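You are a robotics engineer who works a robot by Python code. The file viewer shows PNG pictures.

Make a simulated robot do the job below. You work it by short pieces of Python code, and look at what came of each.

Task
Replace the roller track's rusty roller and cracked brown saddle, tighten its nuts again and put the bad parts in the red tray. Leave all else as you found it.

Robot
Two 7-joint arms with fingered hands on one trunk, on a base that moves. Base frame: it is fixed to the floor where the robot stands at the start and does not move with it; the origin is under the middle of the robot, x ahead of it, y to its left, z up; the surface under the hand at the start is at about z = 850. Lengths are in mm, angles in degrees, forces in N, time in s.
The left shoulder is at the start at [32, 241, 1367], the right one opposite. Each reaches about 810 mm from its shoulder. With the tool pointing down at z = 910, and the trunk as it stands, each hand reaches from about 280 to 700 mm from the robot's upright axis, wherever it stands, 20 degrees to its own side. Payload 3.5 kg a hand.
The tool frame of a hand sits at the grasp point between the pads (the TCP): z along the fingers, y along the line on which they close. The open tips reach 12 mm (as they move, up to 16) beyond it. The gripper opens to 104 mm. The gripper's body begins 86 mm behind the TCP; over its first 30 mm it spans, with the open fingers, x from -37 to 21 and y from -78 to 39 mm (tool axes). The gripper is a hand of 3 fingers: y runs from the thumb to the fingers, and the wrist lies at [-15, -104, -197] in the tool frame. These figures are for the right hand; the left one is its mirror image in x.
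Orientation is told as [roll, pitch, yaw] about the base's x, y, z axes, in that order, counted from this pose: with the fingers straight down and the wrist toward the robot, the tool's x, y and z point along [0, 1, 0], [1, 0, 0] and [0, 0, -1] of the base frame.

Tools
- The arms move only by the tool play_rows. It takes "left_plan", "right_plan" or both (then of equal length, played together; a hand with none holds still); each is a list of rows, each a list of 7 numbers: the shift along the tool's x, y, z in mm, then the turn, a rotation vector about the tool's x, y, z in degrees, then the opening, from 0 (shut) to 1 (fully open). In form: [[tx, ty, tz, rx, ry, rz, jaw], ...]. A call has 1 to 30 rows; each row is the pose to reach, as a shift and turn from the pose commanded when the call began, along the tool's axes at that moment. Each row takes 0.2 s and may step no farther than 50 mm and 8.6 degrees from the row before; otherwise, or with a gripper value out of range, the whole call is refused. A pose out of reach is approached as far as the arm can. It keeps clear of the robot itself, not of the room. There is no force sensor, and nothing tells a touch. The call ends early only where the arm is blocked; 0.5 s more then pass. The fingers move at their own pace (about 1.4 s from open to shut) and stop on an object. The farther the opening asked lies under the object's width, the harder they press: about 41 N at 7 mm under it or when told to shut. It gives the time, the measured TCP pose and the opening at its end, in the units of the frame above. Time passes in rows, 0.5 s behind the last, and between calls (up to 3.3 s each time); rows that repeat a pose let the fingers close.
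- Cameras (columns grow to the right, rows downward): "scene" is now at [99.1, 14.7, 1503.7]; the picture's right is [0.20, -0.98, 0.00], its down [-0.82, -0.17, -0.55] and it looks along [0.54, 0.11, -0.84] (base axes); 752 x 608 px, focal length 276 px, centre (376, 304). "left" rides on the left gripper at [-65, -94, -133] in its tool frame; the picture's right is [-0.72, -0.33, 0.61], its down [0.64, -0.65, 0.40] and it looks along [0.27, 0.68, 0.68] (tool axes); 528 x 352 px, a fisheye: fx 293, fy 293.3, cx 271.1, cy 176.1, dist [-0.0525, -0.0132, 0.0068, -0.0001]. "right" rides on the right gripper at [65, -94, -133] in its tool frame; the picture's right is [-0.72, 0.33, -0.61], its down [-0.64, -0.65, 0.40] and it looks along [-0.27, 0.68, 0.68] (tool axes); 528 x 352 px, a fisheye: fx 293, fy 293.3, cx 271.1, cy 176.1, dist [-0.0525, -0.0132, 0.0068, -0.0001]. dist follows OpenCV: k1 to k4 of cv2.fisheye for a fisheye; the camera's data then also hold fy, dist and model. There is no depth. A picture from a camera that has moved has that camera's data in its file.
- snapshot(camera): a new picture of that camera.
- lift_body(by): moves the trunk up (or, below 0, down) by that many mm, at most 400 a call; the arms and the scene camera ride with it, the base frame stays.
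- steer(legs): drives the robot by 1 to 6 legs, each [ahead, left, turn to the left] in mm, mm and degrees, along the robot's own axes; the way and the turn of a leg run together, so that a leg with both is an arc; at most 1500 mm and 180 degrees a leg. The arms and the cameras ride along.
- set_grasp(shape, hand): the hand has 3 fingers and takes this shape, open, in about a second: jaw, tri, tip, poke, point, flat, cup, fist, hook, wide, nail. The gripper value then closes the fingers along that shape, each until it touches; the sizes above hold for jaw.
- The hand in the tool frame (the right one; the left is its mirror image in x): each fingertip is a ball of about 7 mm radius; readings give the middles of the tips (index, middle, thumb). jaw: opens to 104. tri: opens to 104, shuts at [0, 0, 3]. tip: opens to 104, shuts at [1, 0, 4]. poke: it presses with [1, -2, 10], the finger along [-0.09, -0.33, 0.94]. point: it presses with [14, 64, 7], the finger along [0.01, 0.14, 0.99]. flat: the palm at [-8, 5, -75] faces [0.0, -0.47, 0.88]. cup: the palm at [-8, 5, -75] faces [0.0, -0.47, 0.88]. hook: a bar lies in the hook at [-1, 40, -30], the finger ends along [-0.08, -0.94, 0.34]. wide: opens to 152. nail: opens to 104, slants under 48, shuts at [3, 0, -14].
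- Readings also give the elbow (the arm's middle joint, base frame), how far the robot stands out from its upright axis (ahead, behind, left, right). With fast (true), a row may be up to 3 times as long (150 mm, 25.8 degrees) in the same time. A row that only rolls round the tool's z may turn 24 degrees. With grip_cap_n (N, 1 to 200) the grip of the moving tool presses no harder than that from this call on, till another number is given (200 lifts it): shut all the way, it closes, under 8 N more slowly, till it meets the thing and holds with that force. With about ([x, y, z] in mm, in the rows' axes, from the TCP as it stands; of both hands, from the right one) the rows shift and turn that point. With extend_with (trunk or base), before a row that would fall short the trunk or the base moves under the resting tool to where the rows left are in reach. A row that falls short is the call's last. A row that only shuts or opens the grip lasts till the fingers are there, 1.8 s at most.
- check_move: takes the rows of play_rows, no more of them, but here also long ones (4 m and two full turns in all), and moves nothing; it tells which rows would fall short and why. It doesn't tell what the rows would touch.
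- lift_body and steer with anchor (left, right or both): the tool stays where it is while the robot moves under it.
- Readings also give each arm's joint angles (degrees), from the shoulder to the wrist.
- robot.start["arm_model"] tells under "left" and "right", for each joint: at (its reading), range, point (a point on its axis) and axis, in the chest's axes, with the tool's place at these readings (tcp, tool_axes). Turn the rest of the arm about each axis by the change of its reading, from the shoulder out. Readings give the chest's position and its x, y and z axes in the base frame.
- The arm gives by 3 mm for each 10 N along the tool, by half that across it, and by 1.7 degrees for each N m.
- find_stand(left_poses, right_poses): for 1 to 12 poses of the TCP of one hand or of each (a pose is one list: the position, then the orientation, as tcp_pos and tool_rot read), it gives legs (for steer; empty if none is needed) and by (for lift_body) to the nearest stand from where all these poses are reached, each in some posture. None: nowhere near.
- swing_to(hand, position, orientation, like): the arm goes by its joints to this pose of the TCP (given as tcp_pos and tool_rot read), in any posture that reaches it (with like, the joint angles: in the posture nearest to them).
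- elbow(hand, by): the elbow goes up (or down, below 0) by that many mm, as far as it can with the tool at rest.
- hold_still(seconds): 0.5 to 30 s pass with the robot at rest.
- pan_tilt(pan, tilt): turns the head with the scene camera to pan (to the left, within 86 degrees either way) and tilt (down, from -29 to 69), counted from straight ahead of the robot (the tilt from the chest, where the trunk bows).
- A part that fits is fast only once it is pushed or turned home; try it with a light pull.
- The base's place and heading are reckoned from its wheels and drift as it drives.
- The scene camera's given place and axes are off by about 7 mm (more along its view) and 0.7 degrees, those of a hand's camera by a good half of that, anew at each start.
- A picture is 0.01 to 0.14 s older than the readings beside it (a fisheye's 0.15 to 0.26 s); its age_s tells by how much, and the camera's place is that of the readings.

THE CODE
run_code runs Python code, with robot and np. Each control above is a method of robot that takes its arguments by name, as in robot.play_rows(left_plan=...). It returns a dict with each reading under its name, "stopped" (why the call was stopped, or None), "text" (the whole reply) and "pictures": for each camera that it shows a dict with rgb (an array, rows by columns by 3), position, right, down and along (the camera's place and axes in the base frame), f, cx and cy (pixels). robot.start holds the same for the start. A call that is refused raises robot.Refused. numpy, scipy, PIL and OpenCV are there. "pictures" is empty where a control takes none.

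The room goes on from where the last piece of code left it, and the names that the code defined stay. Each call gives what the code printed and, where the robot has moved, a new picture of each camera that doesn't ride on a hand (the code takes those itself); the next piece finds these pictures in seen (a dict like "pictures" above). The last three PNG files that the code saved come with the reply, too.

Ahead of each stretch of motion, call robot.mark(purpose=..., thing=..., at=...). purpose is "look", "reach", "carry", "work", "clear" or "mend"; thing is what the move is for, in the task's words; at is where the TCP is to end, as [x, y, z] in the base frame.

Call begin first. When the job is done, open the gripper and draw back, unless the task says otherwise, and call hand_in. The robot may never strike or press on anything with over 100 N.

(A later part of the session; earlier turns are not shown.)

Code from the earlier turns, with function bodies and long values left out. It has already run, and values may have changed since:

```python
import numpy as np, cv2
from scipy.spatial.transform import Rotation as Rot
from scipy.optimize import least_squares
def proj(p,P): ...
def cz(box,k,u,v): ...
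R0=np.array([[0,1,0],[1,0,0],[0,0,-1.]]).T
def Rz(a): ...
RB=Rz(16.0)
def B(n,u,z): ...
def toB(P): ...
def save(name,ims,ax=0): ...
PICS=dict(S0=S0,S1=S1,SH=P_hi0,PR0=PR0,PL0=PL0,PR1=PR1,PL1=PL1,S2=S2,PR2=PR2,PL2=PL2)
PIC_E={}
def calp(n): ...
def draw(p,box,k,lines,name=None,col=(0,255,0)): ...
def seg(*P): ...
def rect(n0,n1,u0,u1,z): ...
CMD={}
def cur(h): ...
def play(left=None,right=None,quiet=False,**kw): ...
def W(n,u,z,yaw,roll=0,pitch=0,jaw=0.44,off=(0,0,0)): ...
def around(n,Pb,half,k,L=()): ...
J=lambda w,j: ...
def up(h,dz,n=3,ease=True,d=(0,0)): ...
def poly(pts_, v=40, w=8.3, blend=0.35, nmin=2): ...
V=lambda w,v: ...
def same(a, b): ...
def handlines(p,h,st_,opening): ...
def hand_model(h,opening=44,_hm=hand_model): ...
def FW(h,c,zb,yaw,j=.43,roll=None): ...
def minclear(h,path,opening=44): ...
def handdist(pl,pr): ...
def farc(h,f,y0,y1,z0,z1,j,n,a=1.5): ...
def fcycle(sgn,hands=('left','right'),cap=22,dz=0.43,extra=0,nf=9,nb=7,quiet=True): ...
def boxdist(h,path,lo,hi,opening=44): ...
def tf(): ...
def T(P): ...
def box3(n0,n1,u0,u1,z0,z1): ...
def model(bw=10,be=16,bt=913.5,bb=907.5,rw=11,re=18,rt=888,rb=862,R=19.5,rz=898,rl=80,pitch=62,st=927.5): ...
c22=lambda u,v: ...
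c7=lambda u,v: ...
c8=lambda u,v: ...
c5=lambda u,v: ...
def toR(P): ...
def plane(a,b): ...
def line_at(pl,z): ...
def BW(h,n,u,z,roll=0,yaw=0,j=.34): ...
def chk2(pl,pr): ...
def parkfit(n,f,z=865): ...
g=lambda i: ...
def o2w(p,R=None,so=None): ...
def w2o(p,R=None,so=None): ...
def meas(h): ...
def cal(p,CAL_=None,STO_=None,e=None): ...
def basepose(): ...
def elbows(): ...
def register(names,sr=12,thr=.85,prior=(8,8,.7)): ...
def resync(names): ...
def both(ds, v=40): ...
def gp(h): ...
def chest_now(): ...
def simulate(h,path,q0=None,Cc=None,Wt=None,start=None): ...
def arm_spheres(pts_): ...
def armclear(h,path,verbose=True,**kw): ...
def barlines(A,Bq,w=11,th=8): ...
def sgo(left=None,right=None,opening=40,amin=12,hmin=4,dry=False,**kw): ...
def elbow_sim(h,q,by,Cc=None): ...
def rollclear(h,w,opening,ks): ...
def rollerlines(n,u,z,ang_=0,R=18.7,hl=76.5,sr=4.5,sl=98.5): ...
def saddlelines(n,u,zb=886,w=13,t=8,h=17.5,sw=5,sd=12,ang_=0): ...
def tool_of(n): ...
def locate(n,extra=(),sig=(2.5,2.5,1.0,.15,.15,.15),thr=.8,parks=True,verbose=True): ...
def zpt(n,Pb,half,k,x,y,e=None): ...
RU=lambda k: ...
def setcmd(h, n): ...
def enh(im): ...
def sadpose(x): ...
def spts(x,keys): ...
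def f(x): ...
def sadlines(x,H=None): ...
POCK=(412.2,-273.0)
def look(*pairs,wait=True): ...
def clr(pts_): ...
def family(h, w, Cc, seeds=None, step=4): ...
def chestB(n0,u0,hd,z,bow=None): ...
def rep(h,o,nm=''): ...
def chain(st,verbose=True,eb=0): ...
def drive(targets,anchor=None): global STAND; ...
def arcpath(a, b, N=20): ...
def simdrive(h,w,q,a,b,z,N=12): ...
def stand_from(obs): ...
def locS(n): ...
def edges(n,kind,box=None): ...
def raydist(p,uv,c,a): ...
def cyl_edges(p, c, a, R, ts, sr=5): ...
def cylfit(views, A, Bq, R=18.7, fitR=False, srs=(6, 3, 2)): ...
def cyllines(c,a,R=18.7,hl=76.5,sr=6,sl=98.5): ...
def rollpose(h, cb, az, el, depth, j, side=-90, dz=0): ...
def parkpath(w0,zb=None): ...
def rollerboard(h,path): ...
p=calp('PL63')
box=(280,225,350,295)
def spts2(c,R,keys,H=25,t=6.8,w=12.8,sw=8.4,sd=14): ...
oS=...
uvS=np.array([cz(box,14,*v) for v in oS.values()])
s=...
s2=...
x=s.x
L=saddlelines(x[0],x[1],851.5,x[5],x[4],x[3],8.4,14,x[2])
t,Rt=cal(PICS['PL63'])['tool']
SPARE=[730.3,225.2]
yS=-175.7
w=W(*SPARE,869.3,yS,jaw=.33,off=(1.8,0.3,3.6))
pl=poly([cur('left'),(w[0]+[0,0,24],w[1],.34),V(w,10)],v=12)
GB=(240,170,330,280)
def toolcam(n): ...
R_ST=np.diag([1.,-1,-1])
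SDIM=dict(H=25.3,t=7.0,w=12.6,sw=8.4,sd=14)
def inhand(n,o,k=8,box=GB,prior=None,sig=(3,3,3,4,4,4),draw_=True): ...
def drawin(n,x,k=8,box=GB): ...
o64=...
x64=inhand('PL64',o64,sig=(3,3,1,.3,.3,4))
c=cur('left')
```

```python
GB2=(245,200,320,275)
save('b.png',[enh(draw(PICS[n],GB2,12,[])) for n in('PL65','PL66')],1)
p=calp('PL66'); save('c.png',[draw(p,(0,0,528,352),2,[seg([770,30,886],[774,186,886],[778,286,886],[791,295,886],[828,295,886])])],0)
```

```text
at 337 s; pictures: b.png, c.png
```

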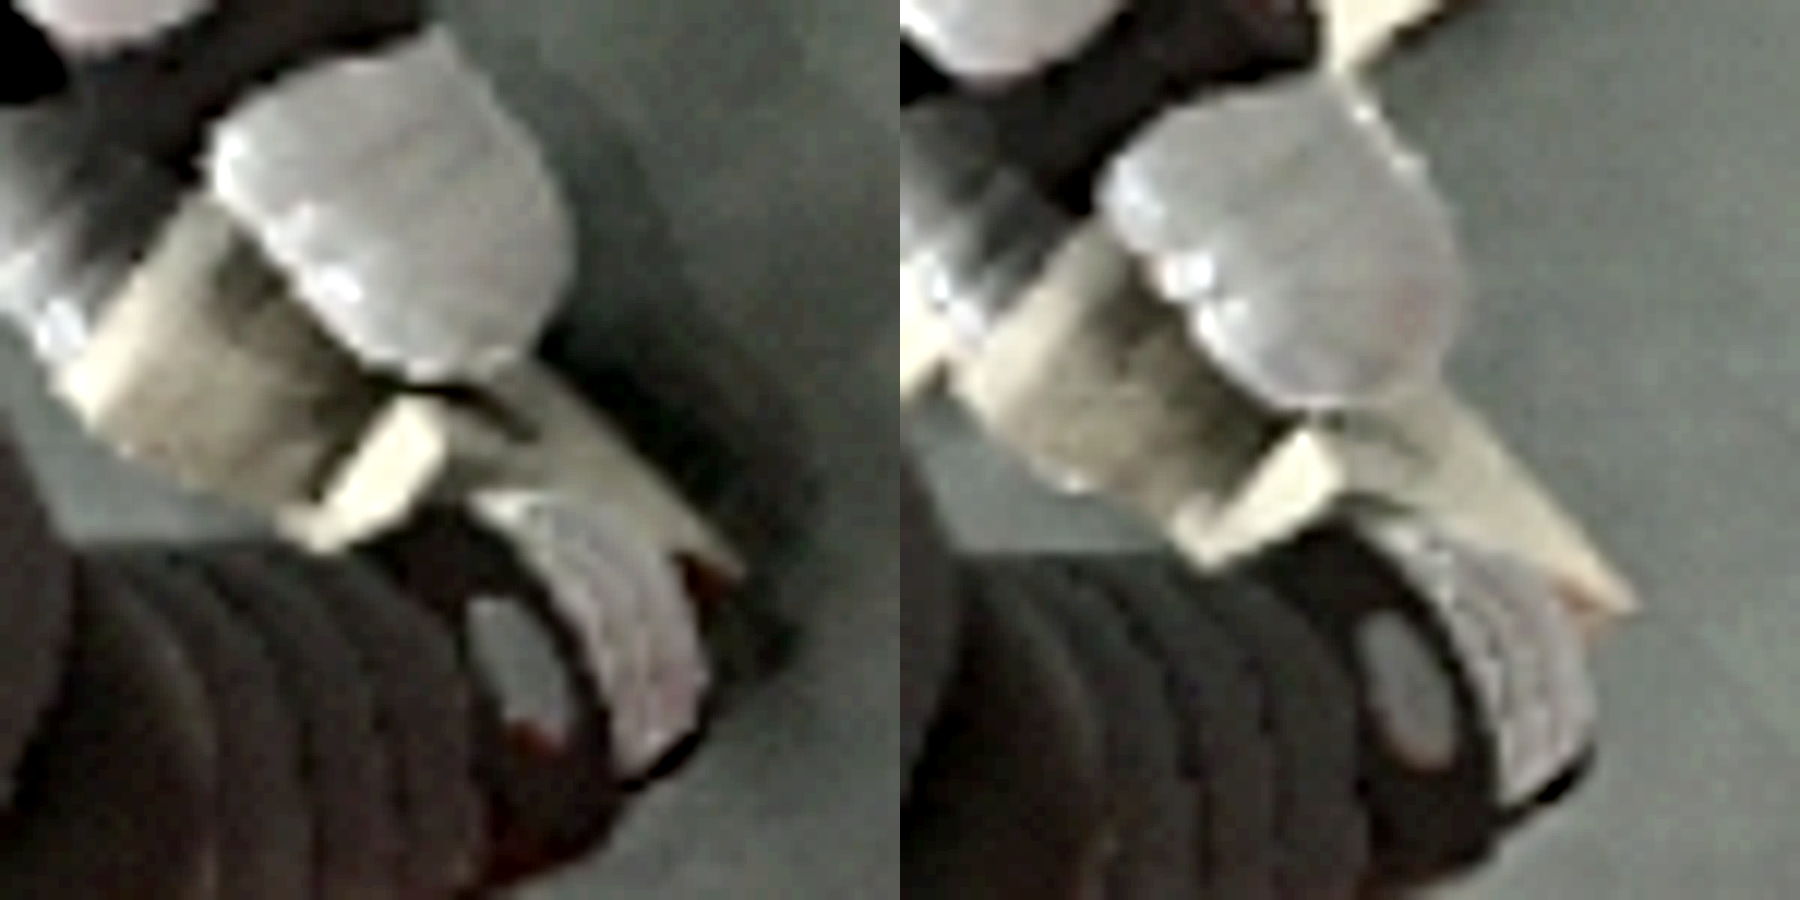

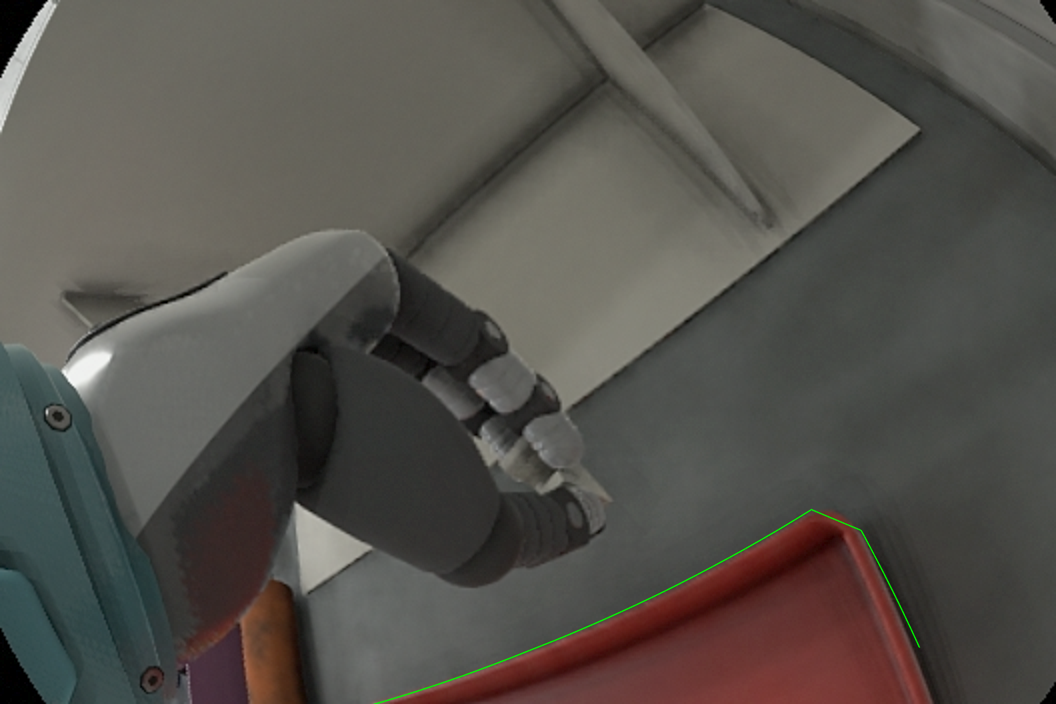

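```python
o66={(1,-1,0):(50,380),(1,-.5,0):(88,425),(-1,.5,0):(412,420),(-1,1,0):(447,480),(1,.5,0):(275,530),(1,1,0):(305,572),(-1,1,2):(742,608)}
x66=inhand('PL66',o66,12,GB2,prior=[5,1,22,0,0,-15],sig=(4,3,2,10,10,15))
save('b.png',[drawin('PL66',x66,12,GB2)],1)
def sadhand(x,n,u,zb,yaw=0,j=.12):
    # hand pose that puts the held saddle upright with its bottom centre at (n,u,zb)
    Rs=Rot.from_rotvec(np.radians(x[3:])).as_matrix()@R_ST; R=RB@Rz(yaw)@Rs.T; return (B(n,u,zb)-R@x[:3],R,j)
wP=sadhand(x66,*POCK,897); print(np.degrees(Rot.from_matrix(RB.T@wP[1]@R0.T).as_euler('xyz')).round(1),toB(wP[0]).round(1))
c=cur('left')
p3=poly([c,BW('left',745,150,960,0,-150,.12),BW('left',752,-20,975,0,-100,.12),BW('left',735,-150,990,0,-90,.12),BW('left',600,-175,985,0,-90,.12),(wP[0]+RB@[25,15,60],wP[1],.12),V(wP,20)],v=45)
c=cur('right'); wRw=BW('right',300,-420,1000,0,30,.1)
pr=poly([c,V(up('right',40)[-1],15),BW('right',380,-350,1000,0,10,.1),wRw],v=30)
sgo(p3,pr,dry=True); print(len(p3),len(pr))
for x in simulate('left',p3)[::4]: print(x[1][3].round(),x[0].round())
```

```text
PL66 bottom centre [10.6  6.7 29.1] rot [  6.4   7.2 -19.1] res 4.62 sd [0.6 0.7 1.  0.7 0.7 0.6]
[  -6.    -7.5 -108.7] [ 408.4 -260.6  925.9]
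 arm left {'wallL': (71, 3), 'wallB': (51, 2), 'boardL': (33, 23)} ik err 0.2 end elbow [ 604.   79. 1212.] q [ 55.  33. -88.  85.  47. -26.  25.]
  hand left rows 24 board 11 (22.8, [-65.0, -97.0, -137.0]) wall 37
 arm right {} ik err 282.8 end elbow [  96. -223. 1304.] q [  83.  -10.  145.   17. -109.  -75. -109.]
  hand right rows 12 board 9 (100.7, [-11.0, 28.0, 4.0]) wall 417
  hands apart 101.0
24 12
[ 676.  307. 1319.] [  32.   83.  -85.   65.  140.  -69. -151.]
[ 677.  316. 1345.] [  38.   88.  -79.   76.  147.  -58. -118.]
[ 681.  299. 1334.] [ 45.  84. -78.  85. 133. -33. -72.]
[ 684.  207. 1302.] [ 62.  66. -84.  83.  87. -31. -10.]
[ 670.  164. 1273.] [ 60.  56. -85. 102.  50. -37.  31.]
[ 627.   93. 1235.] [ 59.  39. -87.  93.  50. -30.  25.]
at 337 s; pictures: b.png
```

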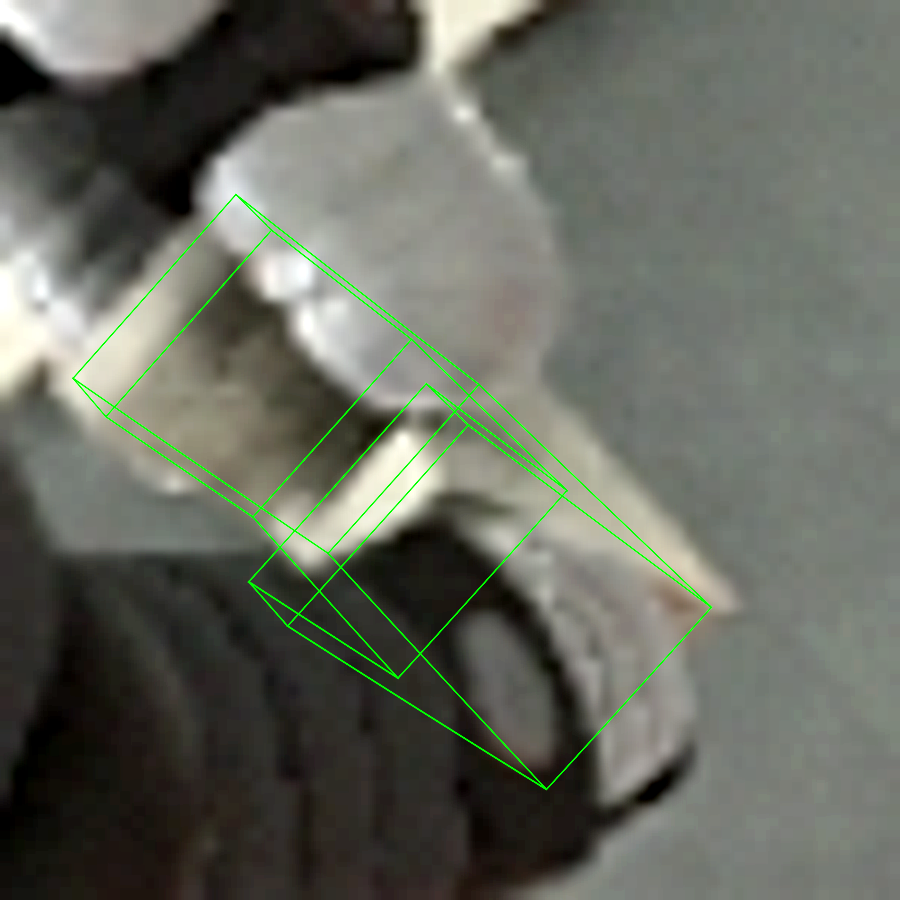

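```python
def sres(q,P,o,lines,k,box):
    r=[(proj(q,P(list(o)))-np.array([cz(box,k,*v) for v in o.values()])).ravel()] if o else []
    for (a,b),pts_ in lines:
        A,Bq=proj(q,P([a,b])); d=(Bq-A)/np.linalg.norm(Bq-A); r.append([(lambda v:d[0]*v[1]-d[1]*v[0])(np.array(cz(box,k,*u))-A) for u in pts_])
    return np.concatenate(r)
def inhand(n,o,lines=(),k=8,box=GB,prior=None,sig=(3,3,3,4,4,4),more=None):
    q=toolcam(n); x0=np.array(prior,float)
    mk=lambda x:(lambda keys:spts2(x[:3],Rot.from_rotvec(np.radians(x[3:])).as_matrix()@R_ST,keys,**SDIM))
    s=least_squares(lambda x:np.r_[sres(q,mk(x),o,lines,k,box)/.4,(more(mk(x)) if more else []),(x-x0)/sig],x0); print(n,'bottom centre',s.x[:3].round(1),'rot',s.x[3:].round(1),'res',(s.fun[:-6]*.4).round(1),'sd',np.sqrt(np.diag(np.linalg.inv(s.jac.T@s.jac))).round(1))
    return s.x
o66={(1,-1,0):(50,380),(1,-.5,0):(88,425),(-1,.5,0):(412,420),(-1,1,0):(447,480),(-1,1,2):(742,608)}
l66=[(((-1,-1,2),(-1,1,2)),[(545,385),(650,500)]),(((1,-1,0),(-1,-1,0)),[(190,228)]),(((-1,.5,0),(1,.5,0)),[(335,500)]),(((-1,1,0),(1,1,0)),[(380,535)])]
x66=inhand('PL66',o66,l66,12,GB2,prior=[5,1,22,0,0,-15],sig=(4,3,2,10,10,15))
save('b.png',[drawin('PL66',x66,12,GB2)],1)
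qR=toolcam('PR61')
for n_,u_,z_,y_ in ((300,-370,965,0),(270,-370,950,0),(270,-350,950,10),(250,-380,960,10),(280,-380,950,15),(290,-390,945,25)):
    w=BW('right',n_,u_,z_,0,y_,.1); X=w[1].T@(B(*POCK,895)-w[0]); o=simulate('right',poly([cur('right'),up('right',40)[-1],w],v=30))
    print(n_,u_,z_,y_,proj(qR,X).round(),round(np.linalg.norm(X-qR['position'])),'err %.1f'%max(x[2] for x in o),o[-1][0].round())
```

```text
PL66 bottom centre [ 4.5  1.2 20.4] rot [  3.8   0.1 -14.1] res [ 0.6 -0.   0.   0.1 -0.5  0.1 -0.  -0.6 -0.2  0.1  0.2 -0.3  0.5  0.1  0.8] sd [0.5 0.7 0.9 0.6 0.5 0.5]
300 -370 965 0 [190.  97.] 297 err 0.2 [ 61.  22. -75.  63.  85. -48. -38.]
270 -370 950 0 [212.  75.] 310 err 0.1 [ 59.  27. -75.  66.  87. -46. -40.]
270 -350 950 10 [248.  99.] 317 err 0.2 [ 58.  26. -74.  66.  91. -51. -51.]
250 -380 960 10 [235.  79.] 343 err 0.0 [ 59.  26. -71.  60.  95. -55. -58.]
280 -380 950 15 [237.  87.] 318 err 0.0 [ 61.  17. -70.  47.  96. -58. -68.]
290 -390 945 25 [251.  92.] 319 err 4.1 [ 65.   5. -66.  20. 100. -68. -91.]
at 337 s; pictures: b.png
```

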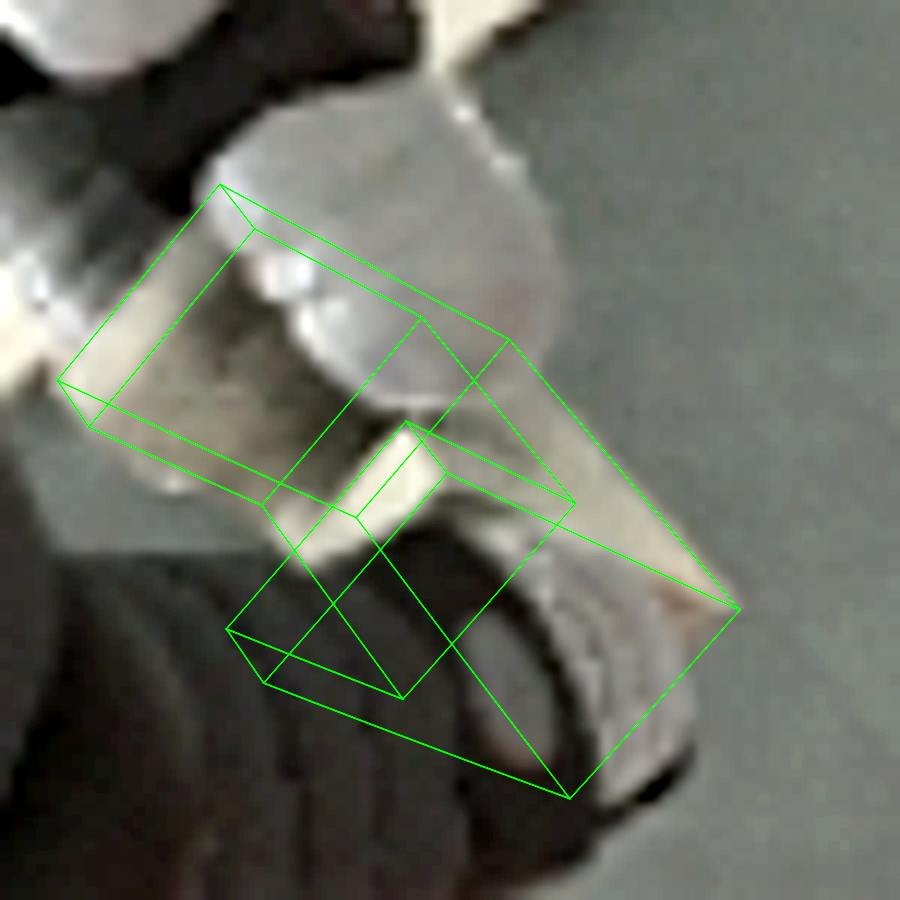

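```python
wP=sadhand(x66,*POCK,895)
c=cur('left')
p3=poly([c,BW('left',745,150,960,0,-150,.12),BW('left',752,-20,975,0,-100,.12),BW('left',735,-150,990,0,-90,.12),BW('left',600,-175,985,0,-92,.12),(wP[0]+RB@[25,15,55],wP[1],.12),V(wP,18)],v=40)
c=cur('right'); wRw=BW('right',285,-365,955,0,8,.1)
pr=poly([c,V(up('right',35)[-1],12),BW('right',370,-320,975,0,0,.1),wRw],v=24)
sgo(p3,pr,opening=30,dry=True)
# the hands keep their own grip caps (10 N left, 30 N right)
sgo(p3,pr,opening=30)
look(('left','PL67'),('right','PR67'),('scene','S67')); locate('PL67'); locate('PR67')
save('c.png',[draw(calp(n),(0,0,528,352),2,[]) for n in('PL67','PR67')],0)
save('b.png',[drawin('PL67',x66,10,(240,195,330,285)),enh(around('PR67',[*POCK,897],25,18))],1)
```

```text
arm left {'wallL': (71, 3), 'wallB': (51, 2), 'boardL': (30, 25)} ik err 0.2 end elbow [ 586.   66. 1201.] q [ 54.  29. -86.  84.  33. -37.  37.]
  hand left rows 26 board 11 (26.2, [-65.0, -97.0, -137.0]) wall 37
 arm right {} ik err 0.2 end elbow [ -36. -231. 1225.] q [ 60.  22. -73.  60.  91. -52. -52.]
  hand right rows 13 board 10 (125.8, [-12.0, 34.0, -18.0]) wall 420
  hands apart 58.0
 arm left {'wallL': (71, 3), 'wallB': (51, 2), 'boardL': (30, 25)} ik err 0.2 end elbow [ 586.   66. 1201.] q [ 54.  29. -86.  84.  33. -37.  37.]
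  hand left rows 26 board 11 (26.2, [-65.0, -97.0, -137.0]) wall 37
 arm right {} ik err 0.2 end elbow [ -36. -231. 1225.] q [ 60.  22. -73.  60.  91. -52. -52.]
  hand right rows 13 board 10 (125.8, [-12.0, 34.0, -18.0]) wall 420
  hands apart 58.0
t 343.7
  left B [ 408.2 -269.3  916.2] rot [   0.4   -3.8 -104.2] err [-0.1  0.   0.9] [ 0.    0.   -0.03] w 16.4 tips [[-5.5, 7.0, 1.8], [11.2, 17.8, 4.3], [-0.5, -16.2, 3.3]]
  right B [ 286.2 -361.4  957.6] rot [ 0.  -0.2  8. ] err [ 1.9  0.8 -1. ] [ 0.03 -0.2   0.  ] w 25.2 tips [[7.1, 19.6, 3.6], [-10.8, 20.8, 3.4], [-1.3, -22.3, 3.5]]
{'left': [587.0, 64.0, 1202.0], 'right': [-34.0, -230.0, 1224.0]}
PL67 {'bR': 0.2, 'pFL': 0.2, 'pNR': 0.4, 'pFR': 0.2} 
   true tool - reading [ 0.  -0.4 -1.6]  true - CMD [ 0.1  0.4 -1.1] [ 0.08 -0.02 -0.01] ball [ 410.7 -270.   910.6]
PR67 {'rb20': 0.1, 'pFL': 0.1, 'pNL': 0.0} 
   true tool - reading [-1.4 -0.5 -0.4]  true - CMD [ 1.4 -0.1 -1.1] [-0.02 -0.13  0.07] ball [ 286.4 -365.1  953.9]
at 344 s; pictures: scene, c.png, b.png
```

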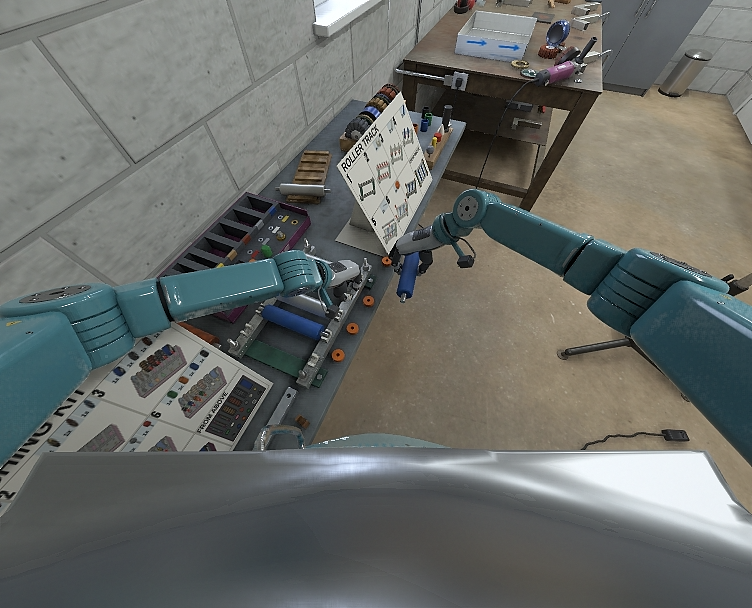

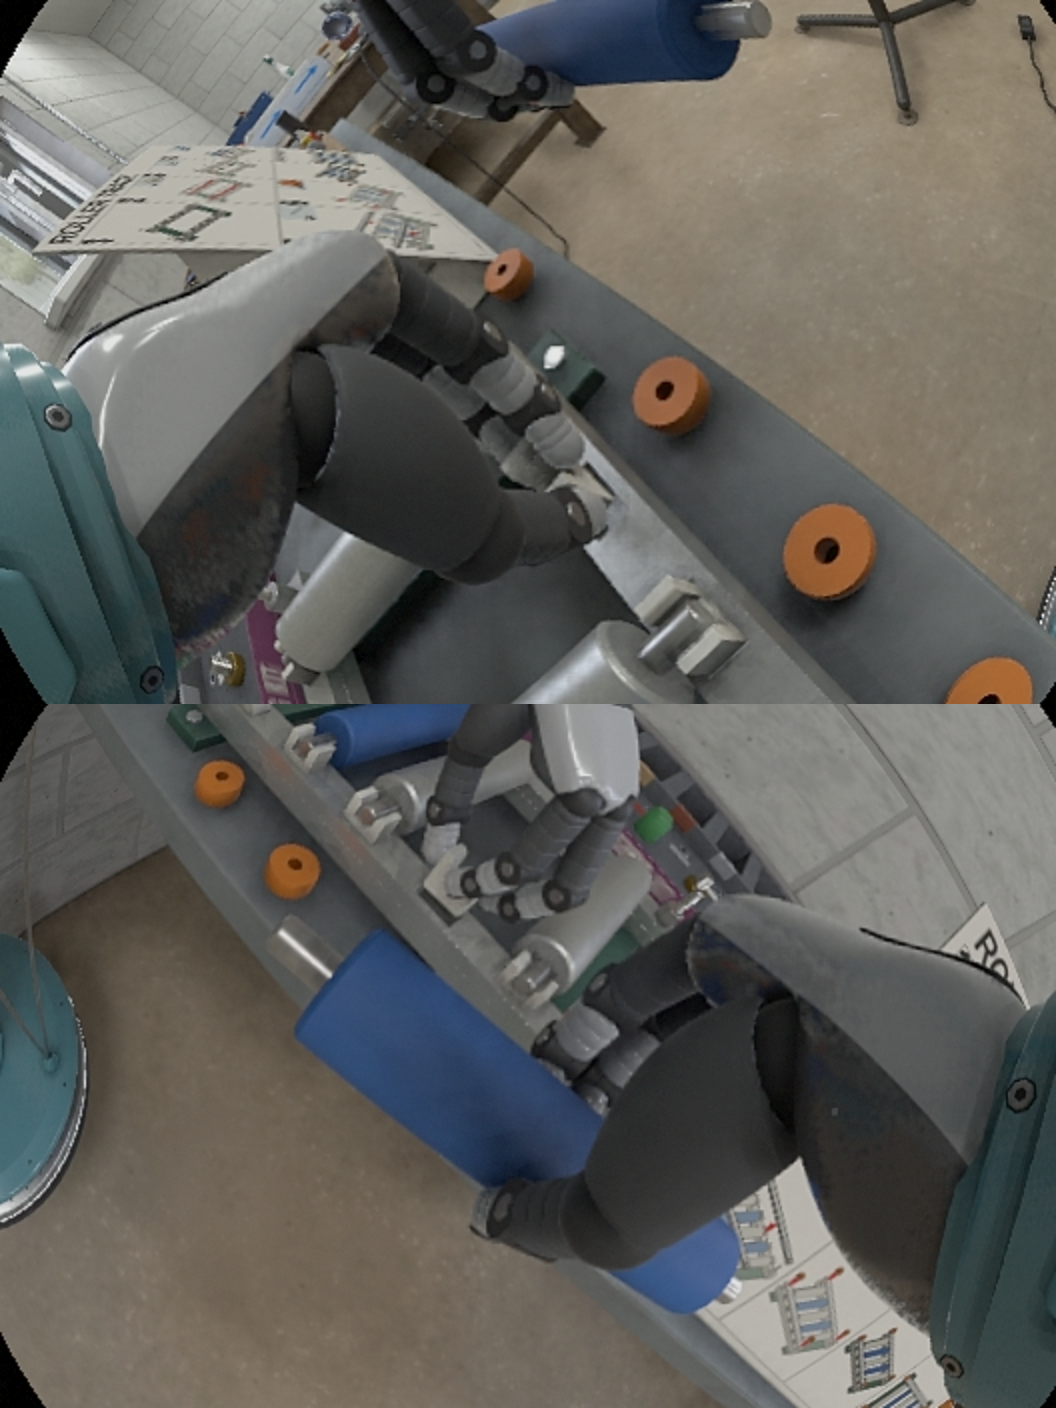

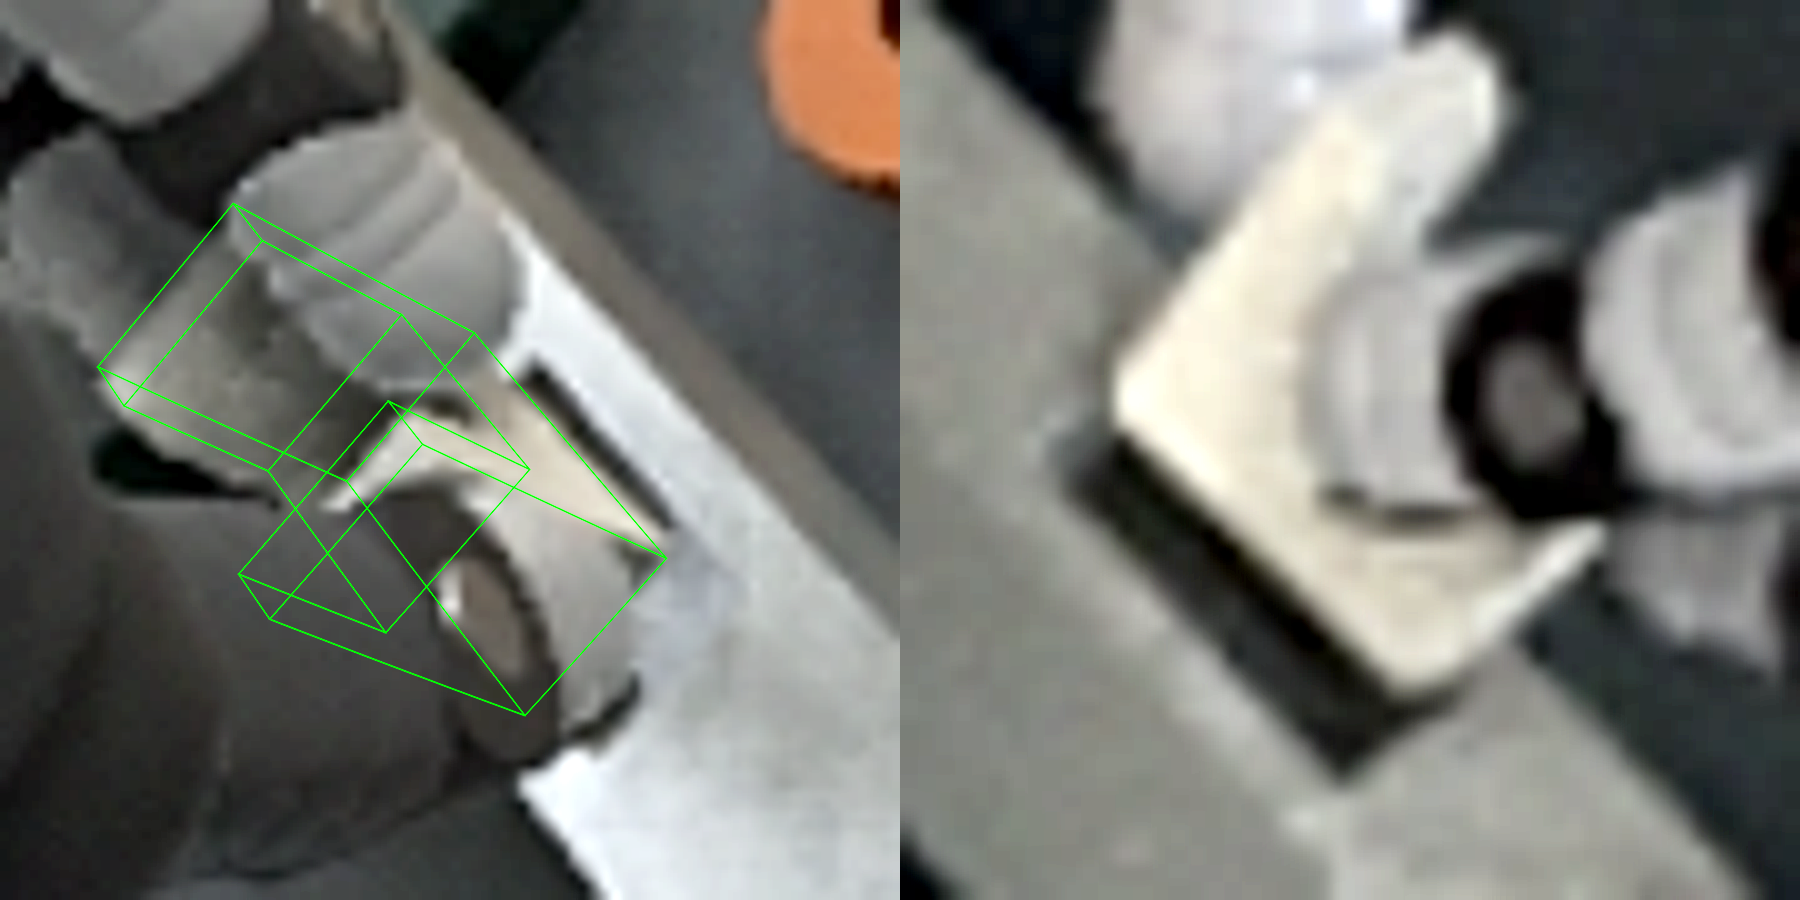

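```python
GB3=(240,195,330,285)
uv=proj(calp('PR67'),B(*POCK,897)).round().astype(int); bR=(uv[0]-25,uv[1]-25,uv[0]+25,uv[1]+25)
pk=[[POCK[0]-7.5,POCK[1]+13.7,885.2],[POCK[0]-7.5,POCK[1]-13.7,885.2]]
locate('PR67',extra=[('k1',pk[0],cz(bR,18,140,440)),('k2',pk[1],cz(bR,18,440,785))])
t,Rt=tool_of('PL67'); pR=calp('PR67')
oR={(-1,1,2):(210,412),(-1,-1,2):(500,699),(1,1,0):(555,28)}
lR=[(((-1,1,2),(-1,1,0)),[(330,240),(420,112)])]
more=lambda P:sres(pR,lambda keys:P(keys)@Rt.T+t,oR,lR,18,bR)/.45
o67={(1,-1,0):(102,372),(-1,.5,0):(405,405),(-1,1,0):(432,450),(-1,1,2):(668,555)}
l67=[(((-1,-1,2),(-1,1,2)),[(520,395),(600,475)]),(((1,-1,0),(-1,-1,0)),[(215,240)]),(((-1,.5,0),(1,.5,0)),[(345,480)])]
x67=inhand('PL67',o67,l67,10,GB3,prior=x66,sig=(3,3,2,8,8,8),more=more)
def sadworld(x,t,Rt):
    R=Rt@Rot.from_rotvec(np.radians(x[3:])).as_matrix()@R_ST; c=t+Rt@x[:3]
    print('saddle bottom',toB(c).round(1),'rot',np.degrees(Rot.from_matrix(RB.T@R).as_rotvec()).round(1))
    return [(l@R.T+c)@RB for l in saddlelines(0,0,0,SDIM['w'],SDIM['t'],SDIM['H'],SDIM['sw'],SDIM['sd'])]
L=sadworld(x67,t,Rt)+[(rect(POCK[0]-7.5,POCK[0]+7.5,POCK[1]-13.7,POCK[1]+13.7,885.2),(255,0,255))]
save('b.png',[enh(draw(calp('PL67'),GB3,10,L)),enh(draw(pR,bR,18,L))],1)
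```

```text
PR67 {'rb20': 0.2, 'pFL': 0.2, 'pNL': 0.2, 'k1': 0.5, 'k2': 0.1} 
   true tool - reading [-1.5 -0.7 -0.6]  true - CMD [ 1.3 -0.3 -1.2] [-0.01 -0.1   0.08] ball [ 286.3 -365.3  953.8]
PL67 bottom centre [ 5.   2.  21.7] rot [  1.8   0.7 -15. ] res [ 0.1  0.2 -0.1  0.2  0.8  0.   0.4  0.1  0.5 -0.1  0.1 -0.3  0.3 -0.9  0.8 -0.1  0.6  0.3 -0.1 -0.4] sd [0.2 0.2 0.2 0.5 0.5 0.5]
saddle bottom [ 412.5 -273.4  892.7] rot [-2.  -0.3  0.9]
at 344 s; pictures: b.png
```

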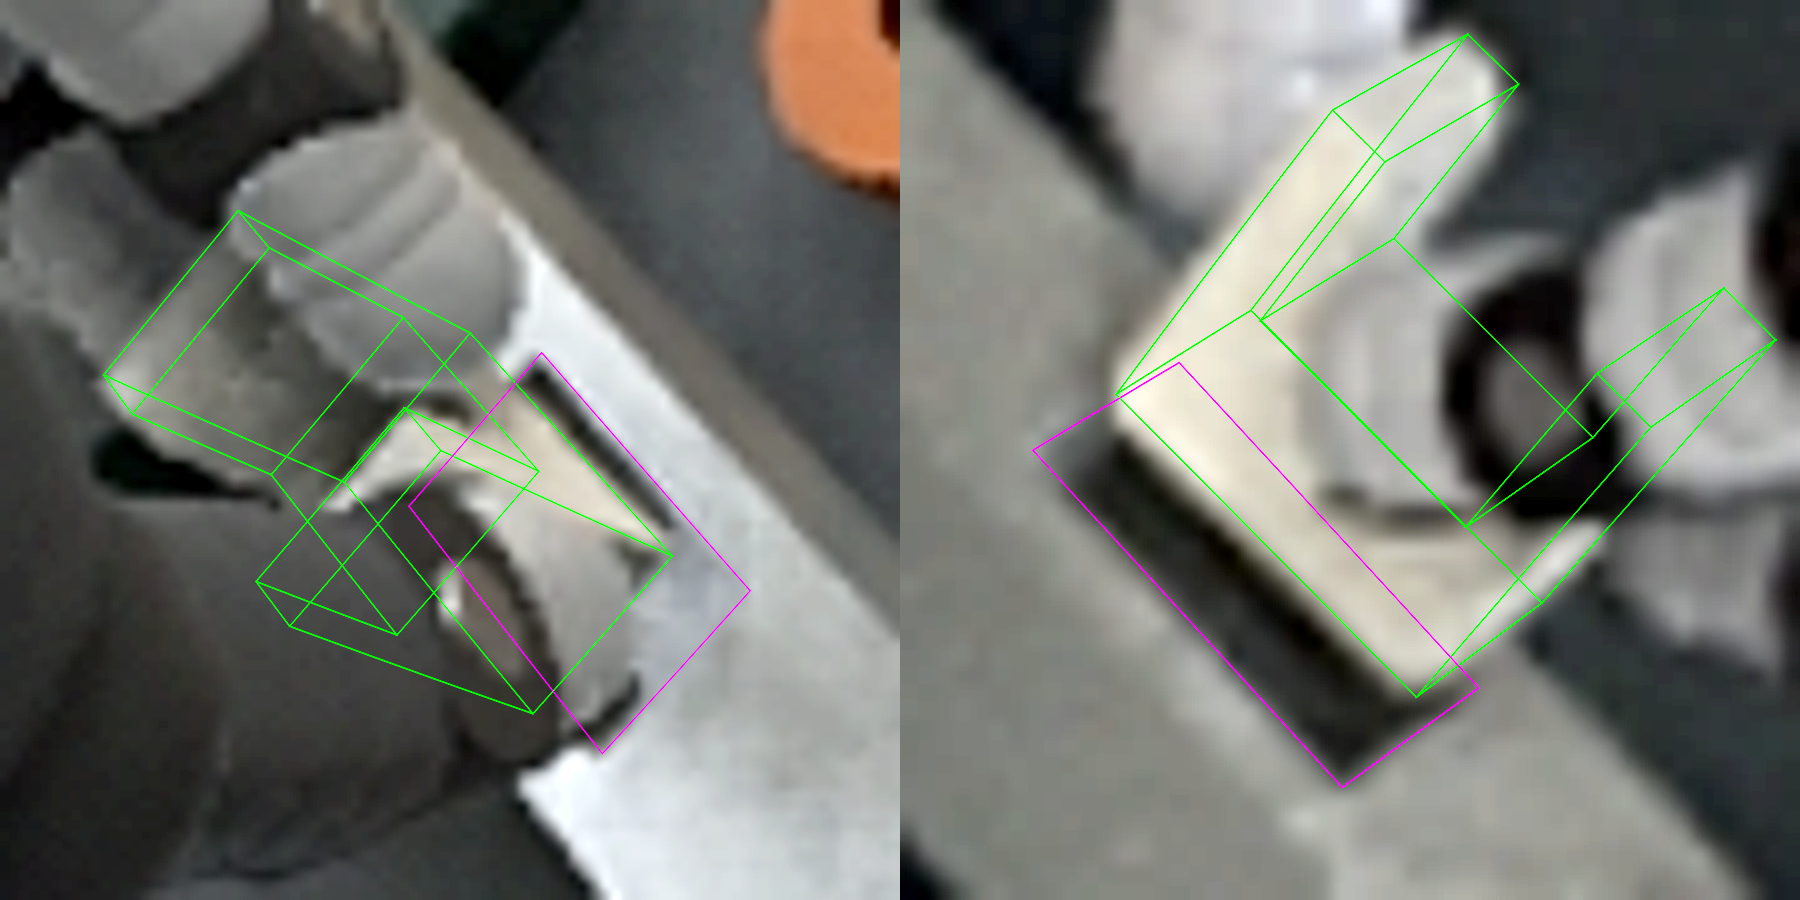

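```python
CMD['left']=(t.copy(),Rt.copy())
xx=x67.copy(); xx[3]-=0.5
robot.mark(purpose='work',thing='spare saddle',at=toB(sadhand(xx,*POCK,876)[0]).tolist() and sadhand(xx,*POCK,876)[0].tolist())
pl=[sadhand(xx,*POCK,z) for z in (890.5,888.5,886.5,884.5,883,882)]
play(pl,None)
look(('left','PL68'),('right','PR68')); locate('PL68'); PIC_E['PR68']=PIC_E['PR67']
t8,Rt8=tool_of('PL68'); L=sadworld(xx,t8,Rt8)
PICS['PR68'].update({k:PICS['PR67'][k] for k in('position','right','down','along','tool')})
save('b.png',[np.concatenate([enh(draw(calp('PL68'),GB3,9,l)),enh(cv2.resize(draw(calp('PR68'),bR,16,l),(810,810)))],1) for l in([],L)],0)
```

```text
t 345.6
  left B [ 408.5 -269.8  903.6] rot [  -0.3   -1.6 -104.9] err [ 0.3 -0.5 -0.1] [-0.22 -0.13  0.11] w 17.6 tips [[-5.8, 6.9, 1.1], [11.2, 17.8, 4.3], [-0.4, -15.8, 3.0]]
PL68 {'pFL': 0.2, 'pNR': 0.3, 'pFR': 0.2} 
   true tool - reading [-0.2 -0.5 -0.4]  true - CMD [-0.3 -0.1 -0.7] [-0.28 -0.08  0.14] ball [ 410.2 -270.5  899.4]
saddle bottom [ 411.9 -273.2  881.4] rot [-0.3 -0.1  0.1]
at 346 s; pictures: scene, b.png
```

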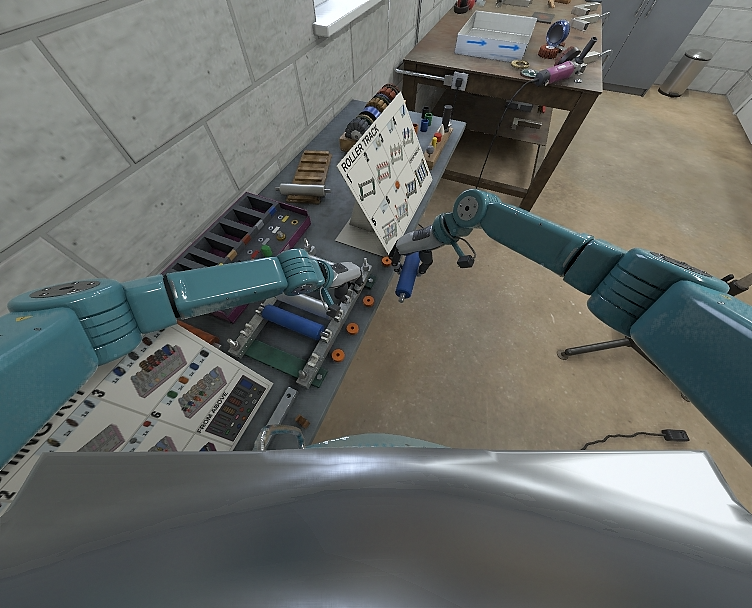

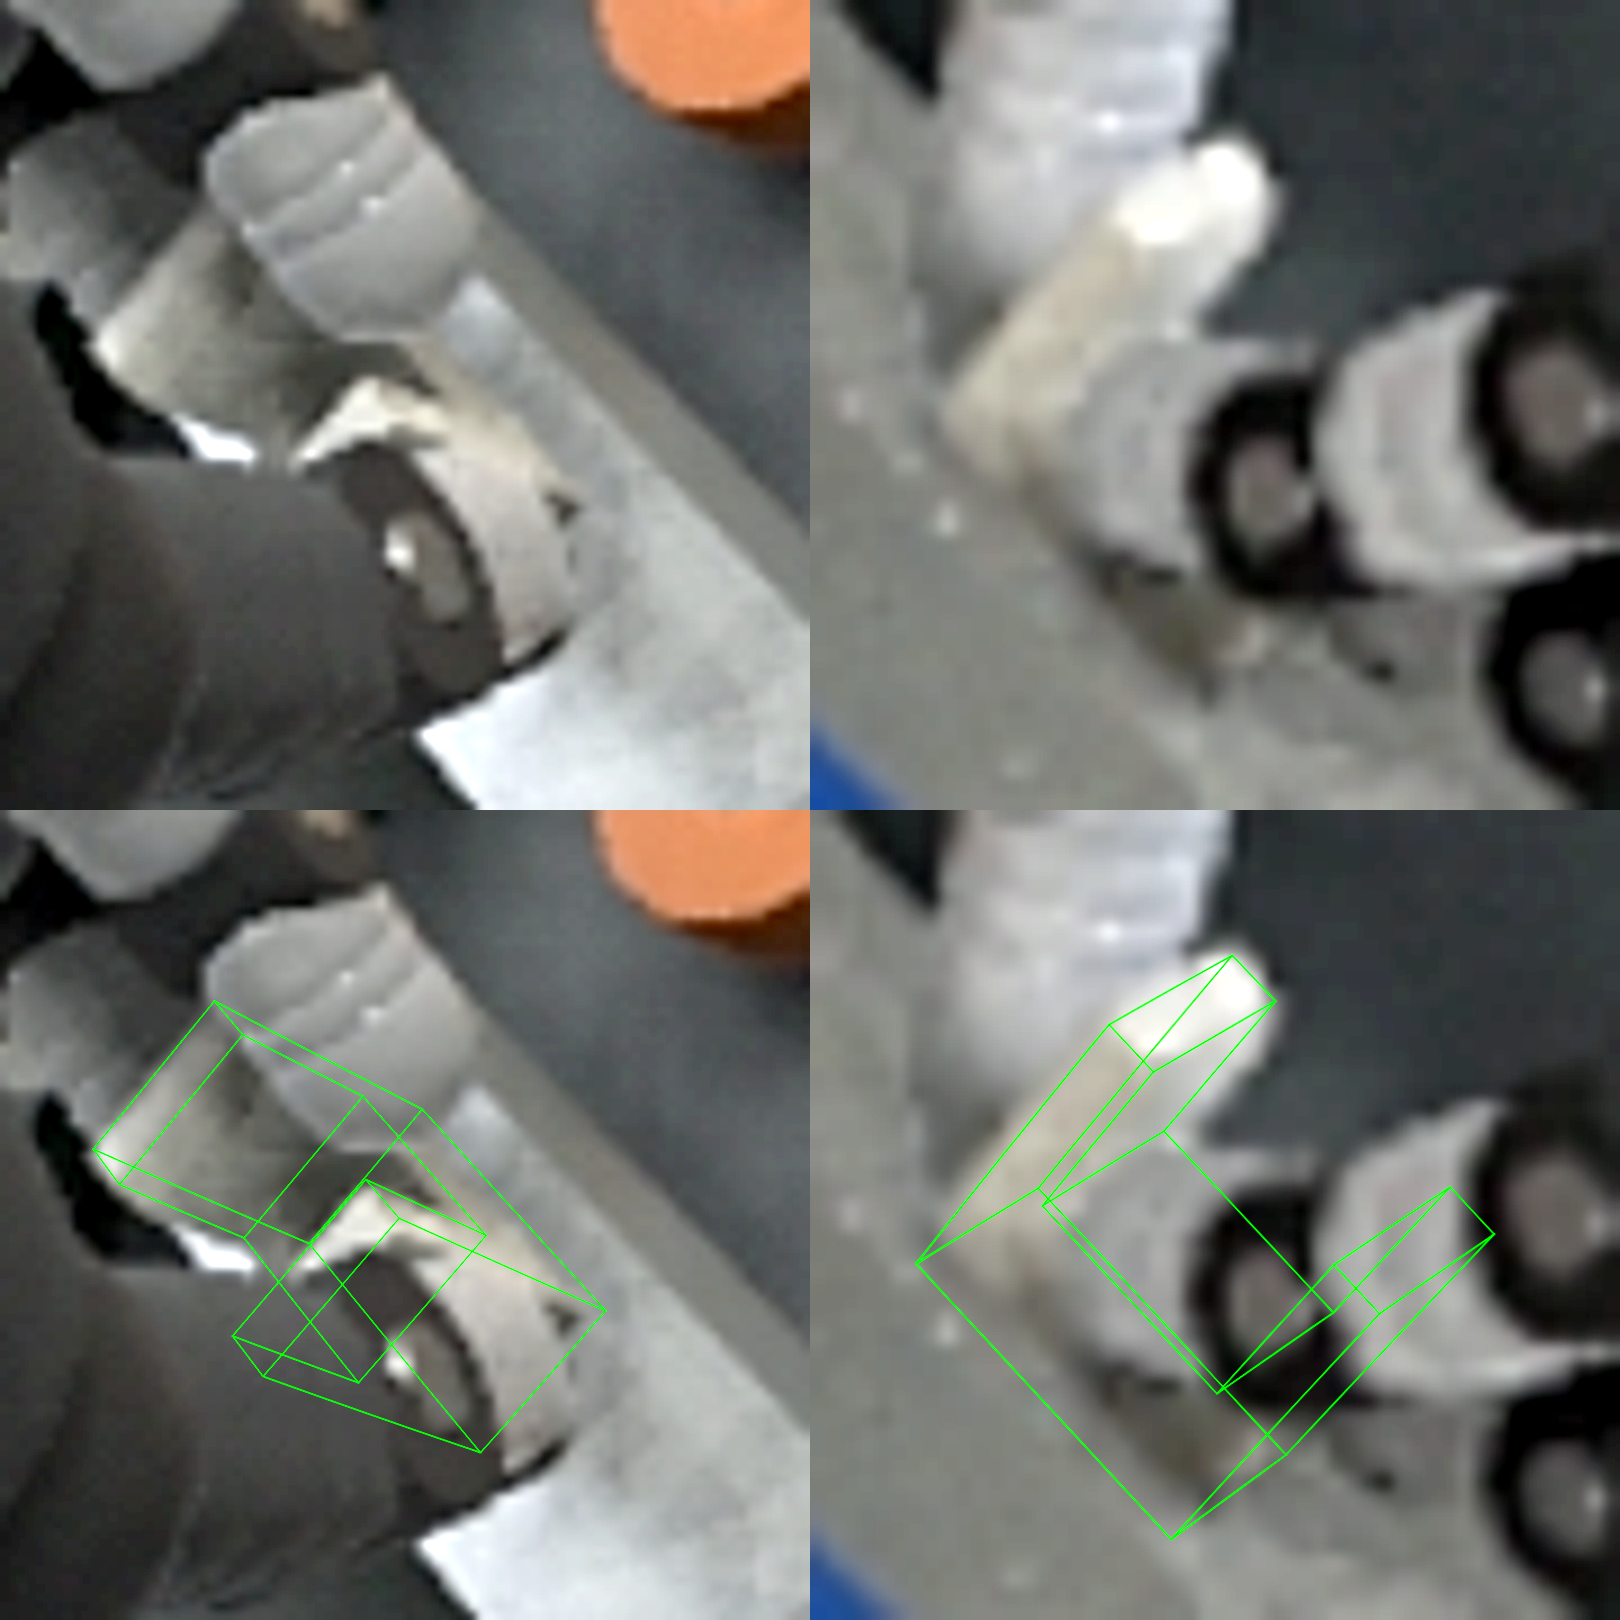

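```python
pl=[sadhand(xx,*POCK,z) for z in (880,878,876,874.5,873.3)]
play(pl,None)
look(('left','PL69'),('right','PR69')); locate('PL69'); PIC_E['PR69']=PIC_E['PR67']; PICS['PR69'].update({k:PICS['PR67'][k] for k in('position','right','down','along','tool')})
t9,Rt9=tool_of('PL69'); L0=sadworld(xx,t9,Rt9)
L=[]
for k in (2,3,4): L+=saddlelines(POCK[0],RU(k)-.2,885.2,12.6,7,16.3,8.4,14)
big=(bR[0]-50,bR[1]-45,bR[2]+45,bR[3]+45)
save('b.png',[np.concatenate([enh(draw(calp('PL69'),GB3,9,l)),enh(cv2.resize(draw(calp('PR69'),big,6,l),(840,810)))],1) for l in([],L)],0)
```

```text
t 347.2
  left B [ 407.6 -270.3  898.8] rot [  -0.3   -1.6 -104.9] err [-0.6 -1.   3.8] [-0.22 -0.13  0.11] w 17.8 tips [[-5.8, 6.9, 1.1], [11.0, 17.8, 3.2], [-0.4, -15.8, 3.0]]
PL69 {'pFL': 0.2, 'pNR': 0.3, 'pFR': 0.2} 
   true tool - reading [-0.2  0.2 -1. ]  true - CMD [-0.9 -0.5  2.8] [-0.17 -0.1   0.15] ball [ 409.6 -270.9  894.1]
saddle bottom [ 411.3 -273.6  876.1] rot [-0.2 -0.1  0.1]
at 348 s; pictures: scene, b.png
```

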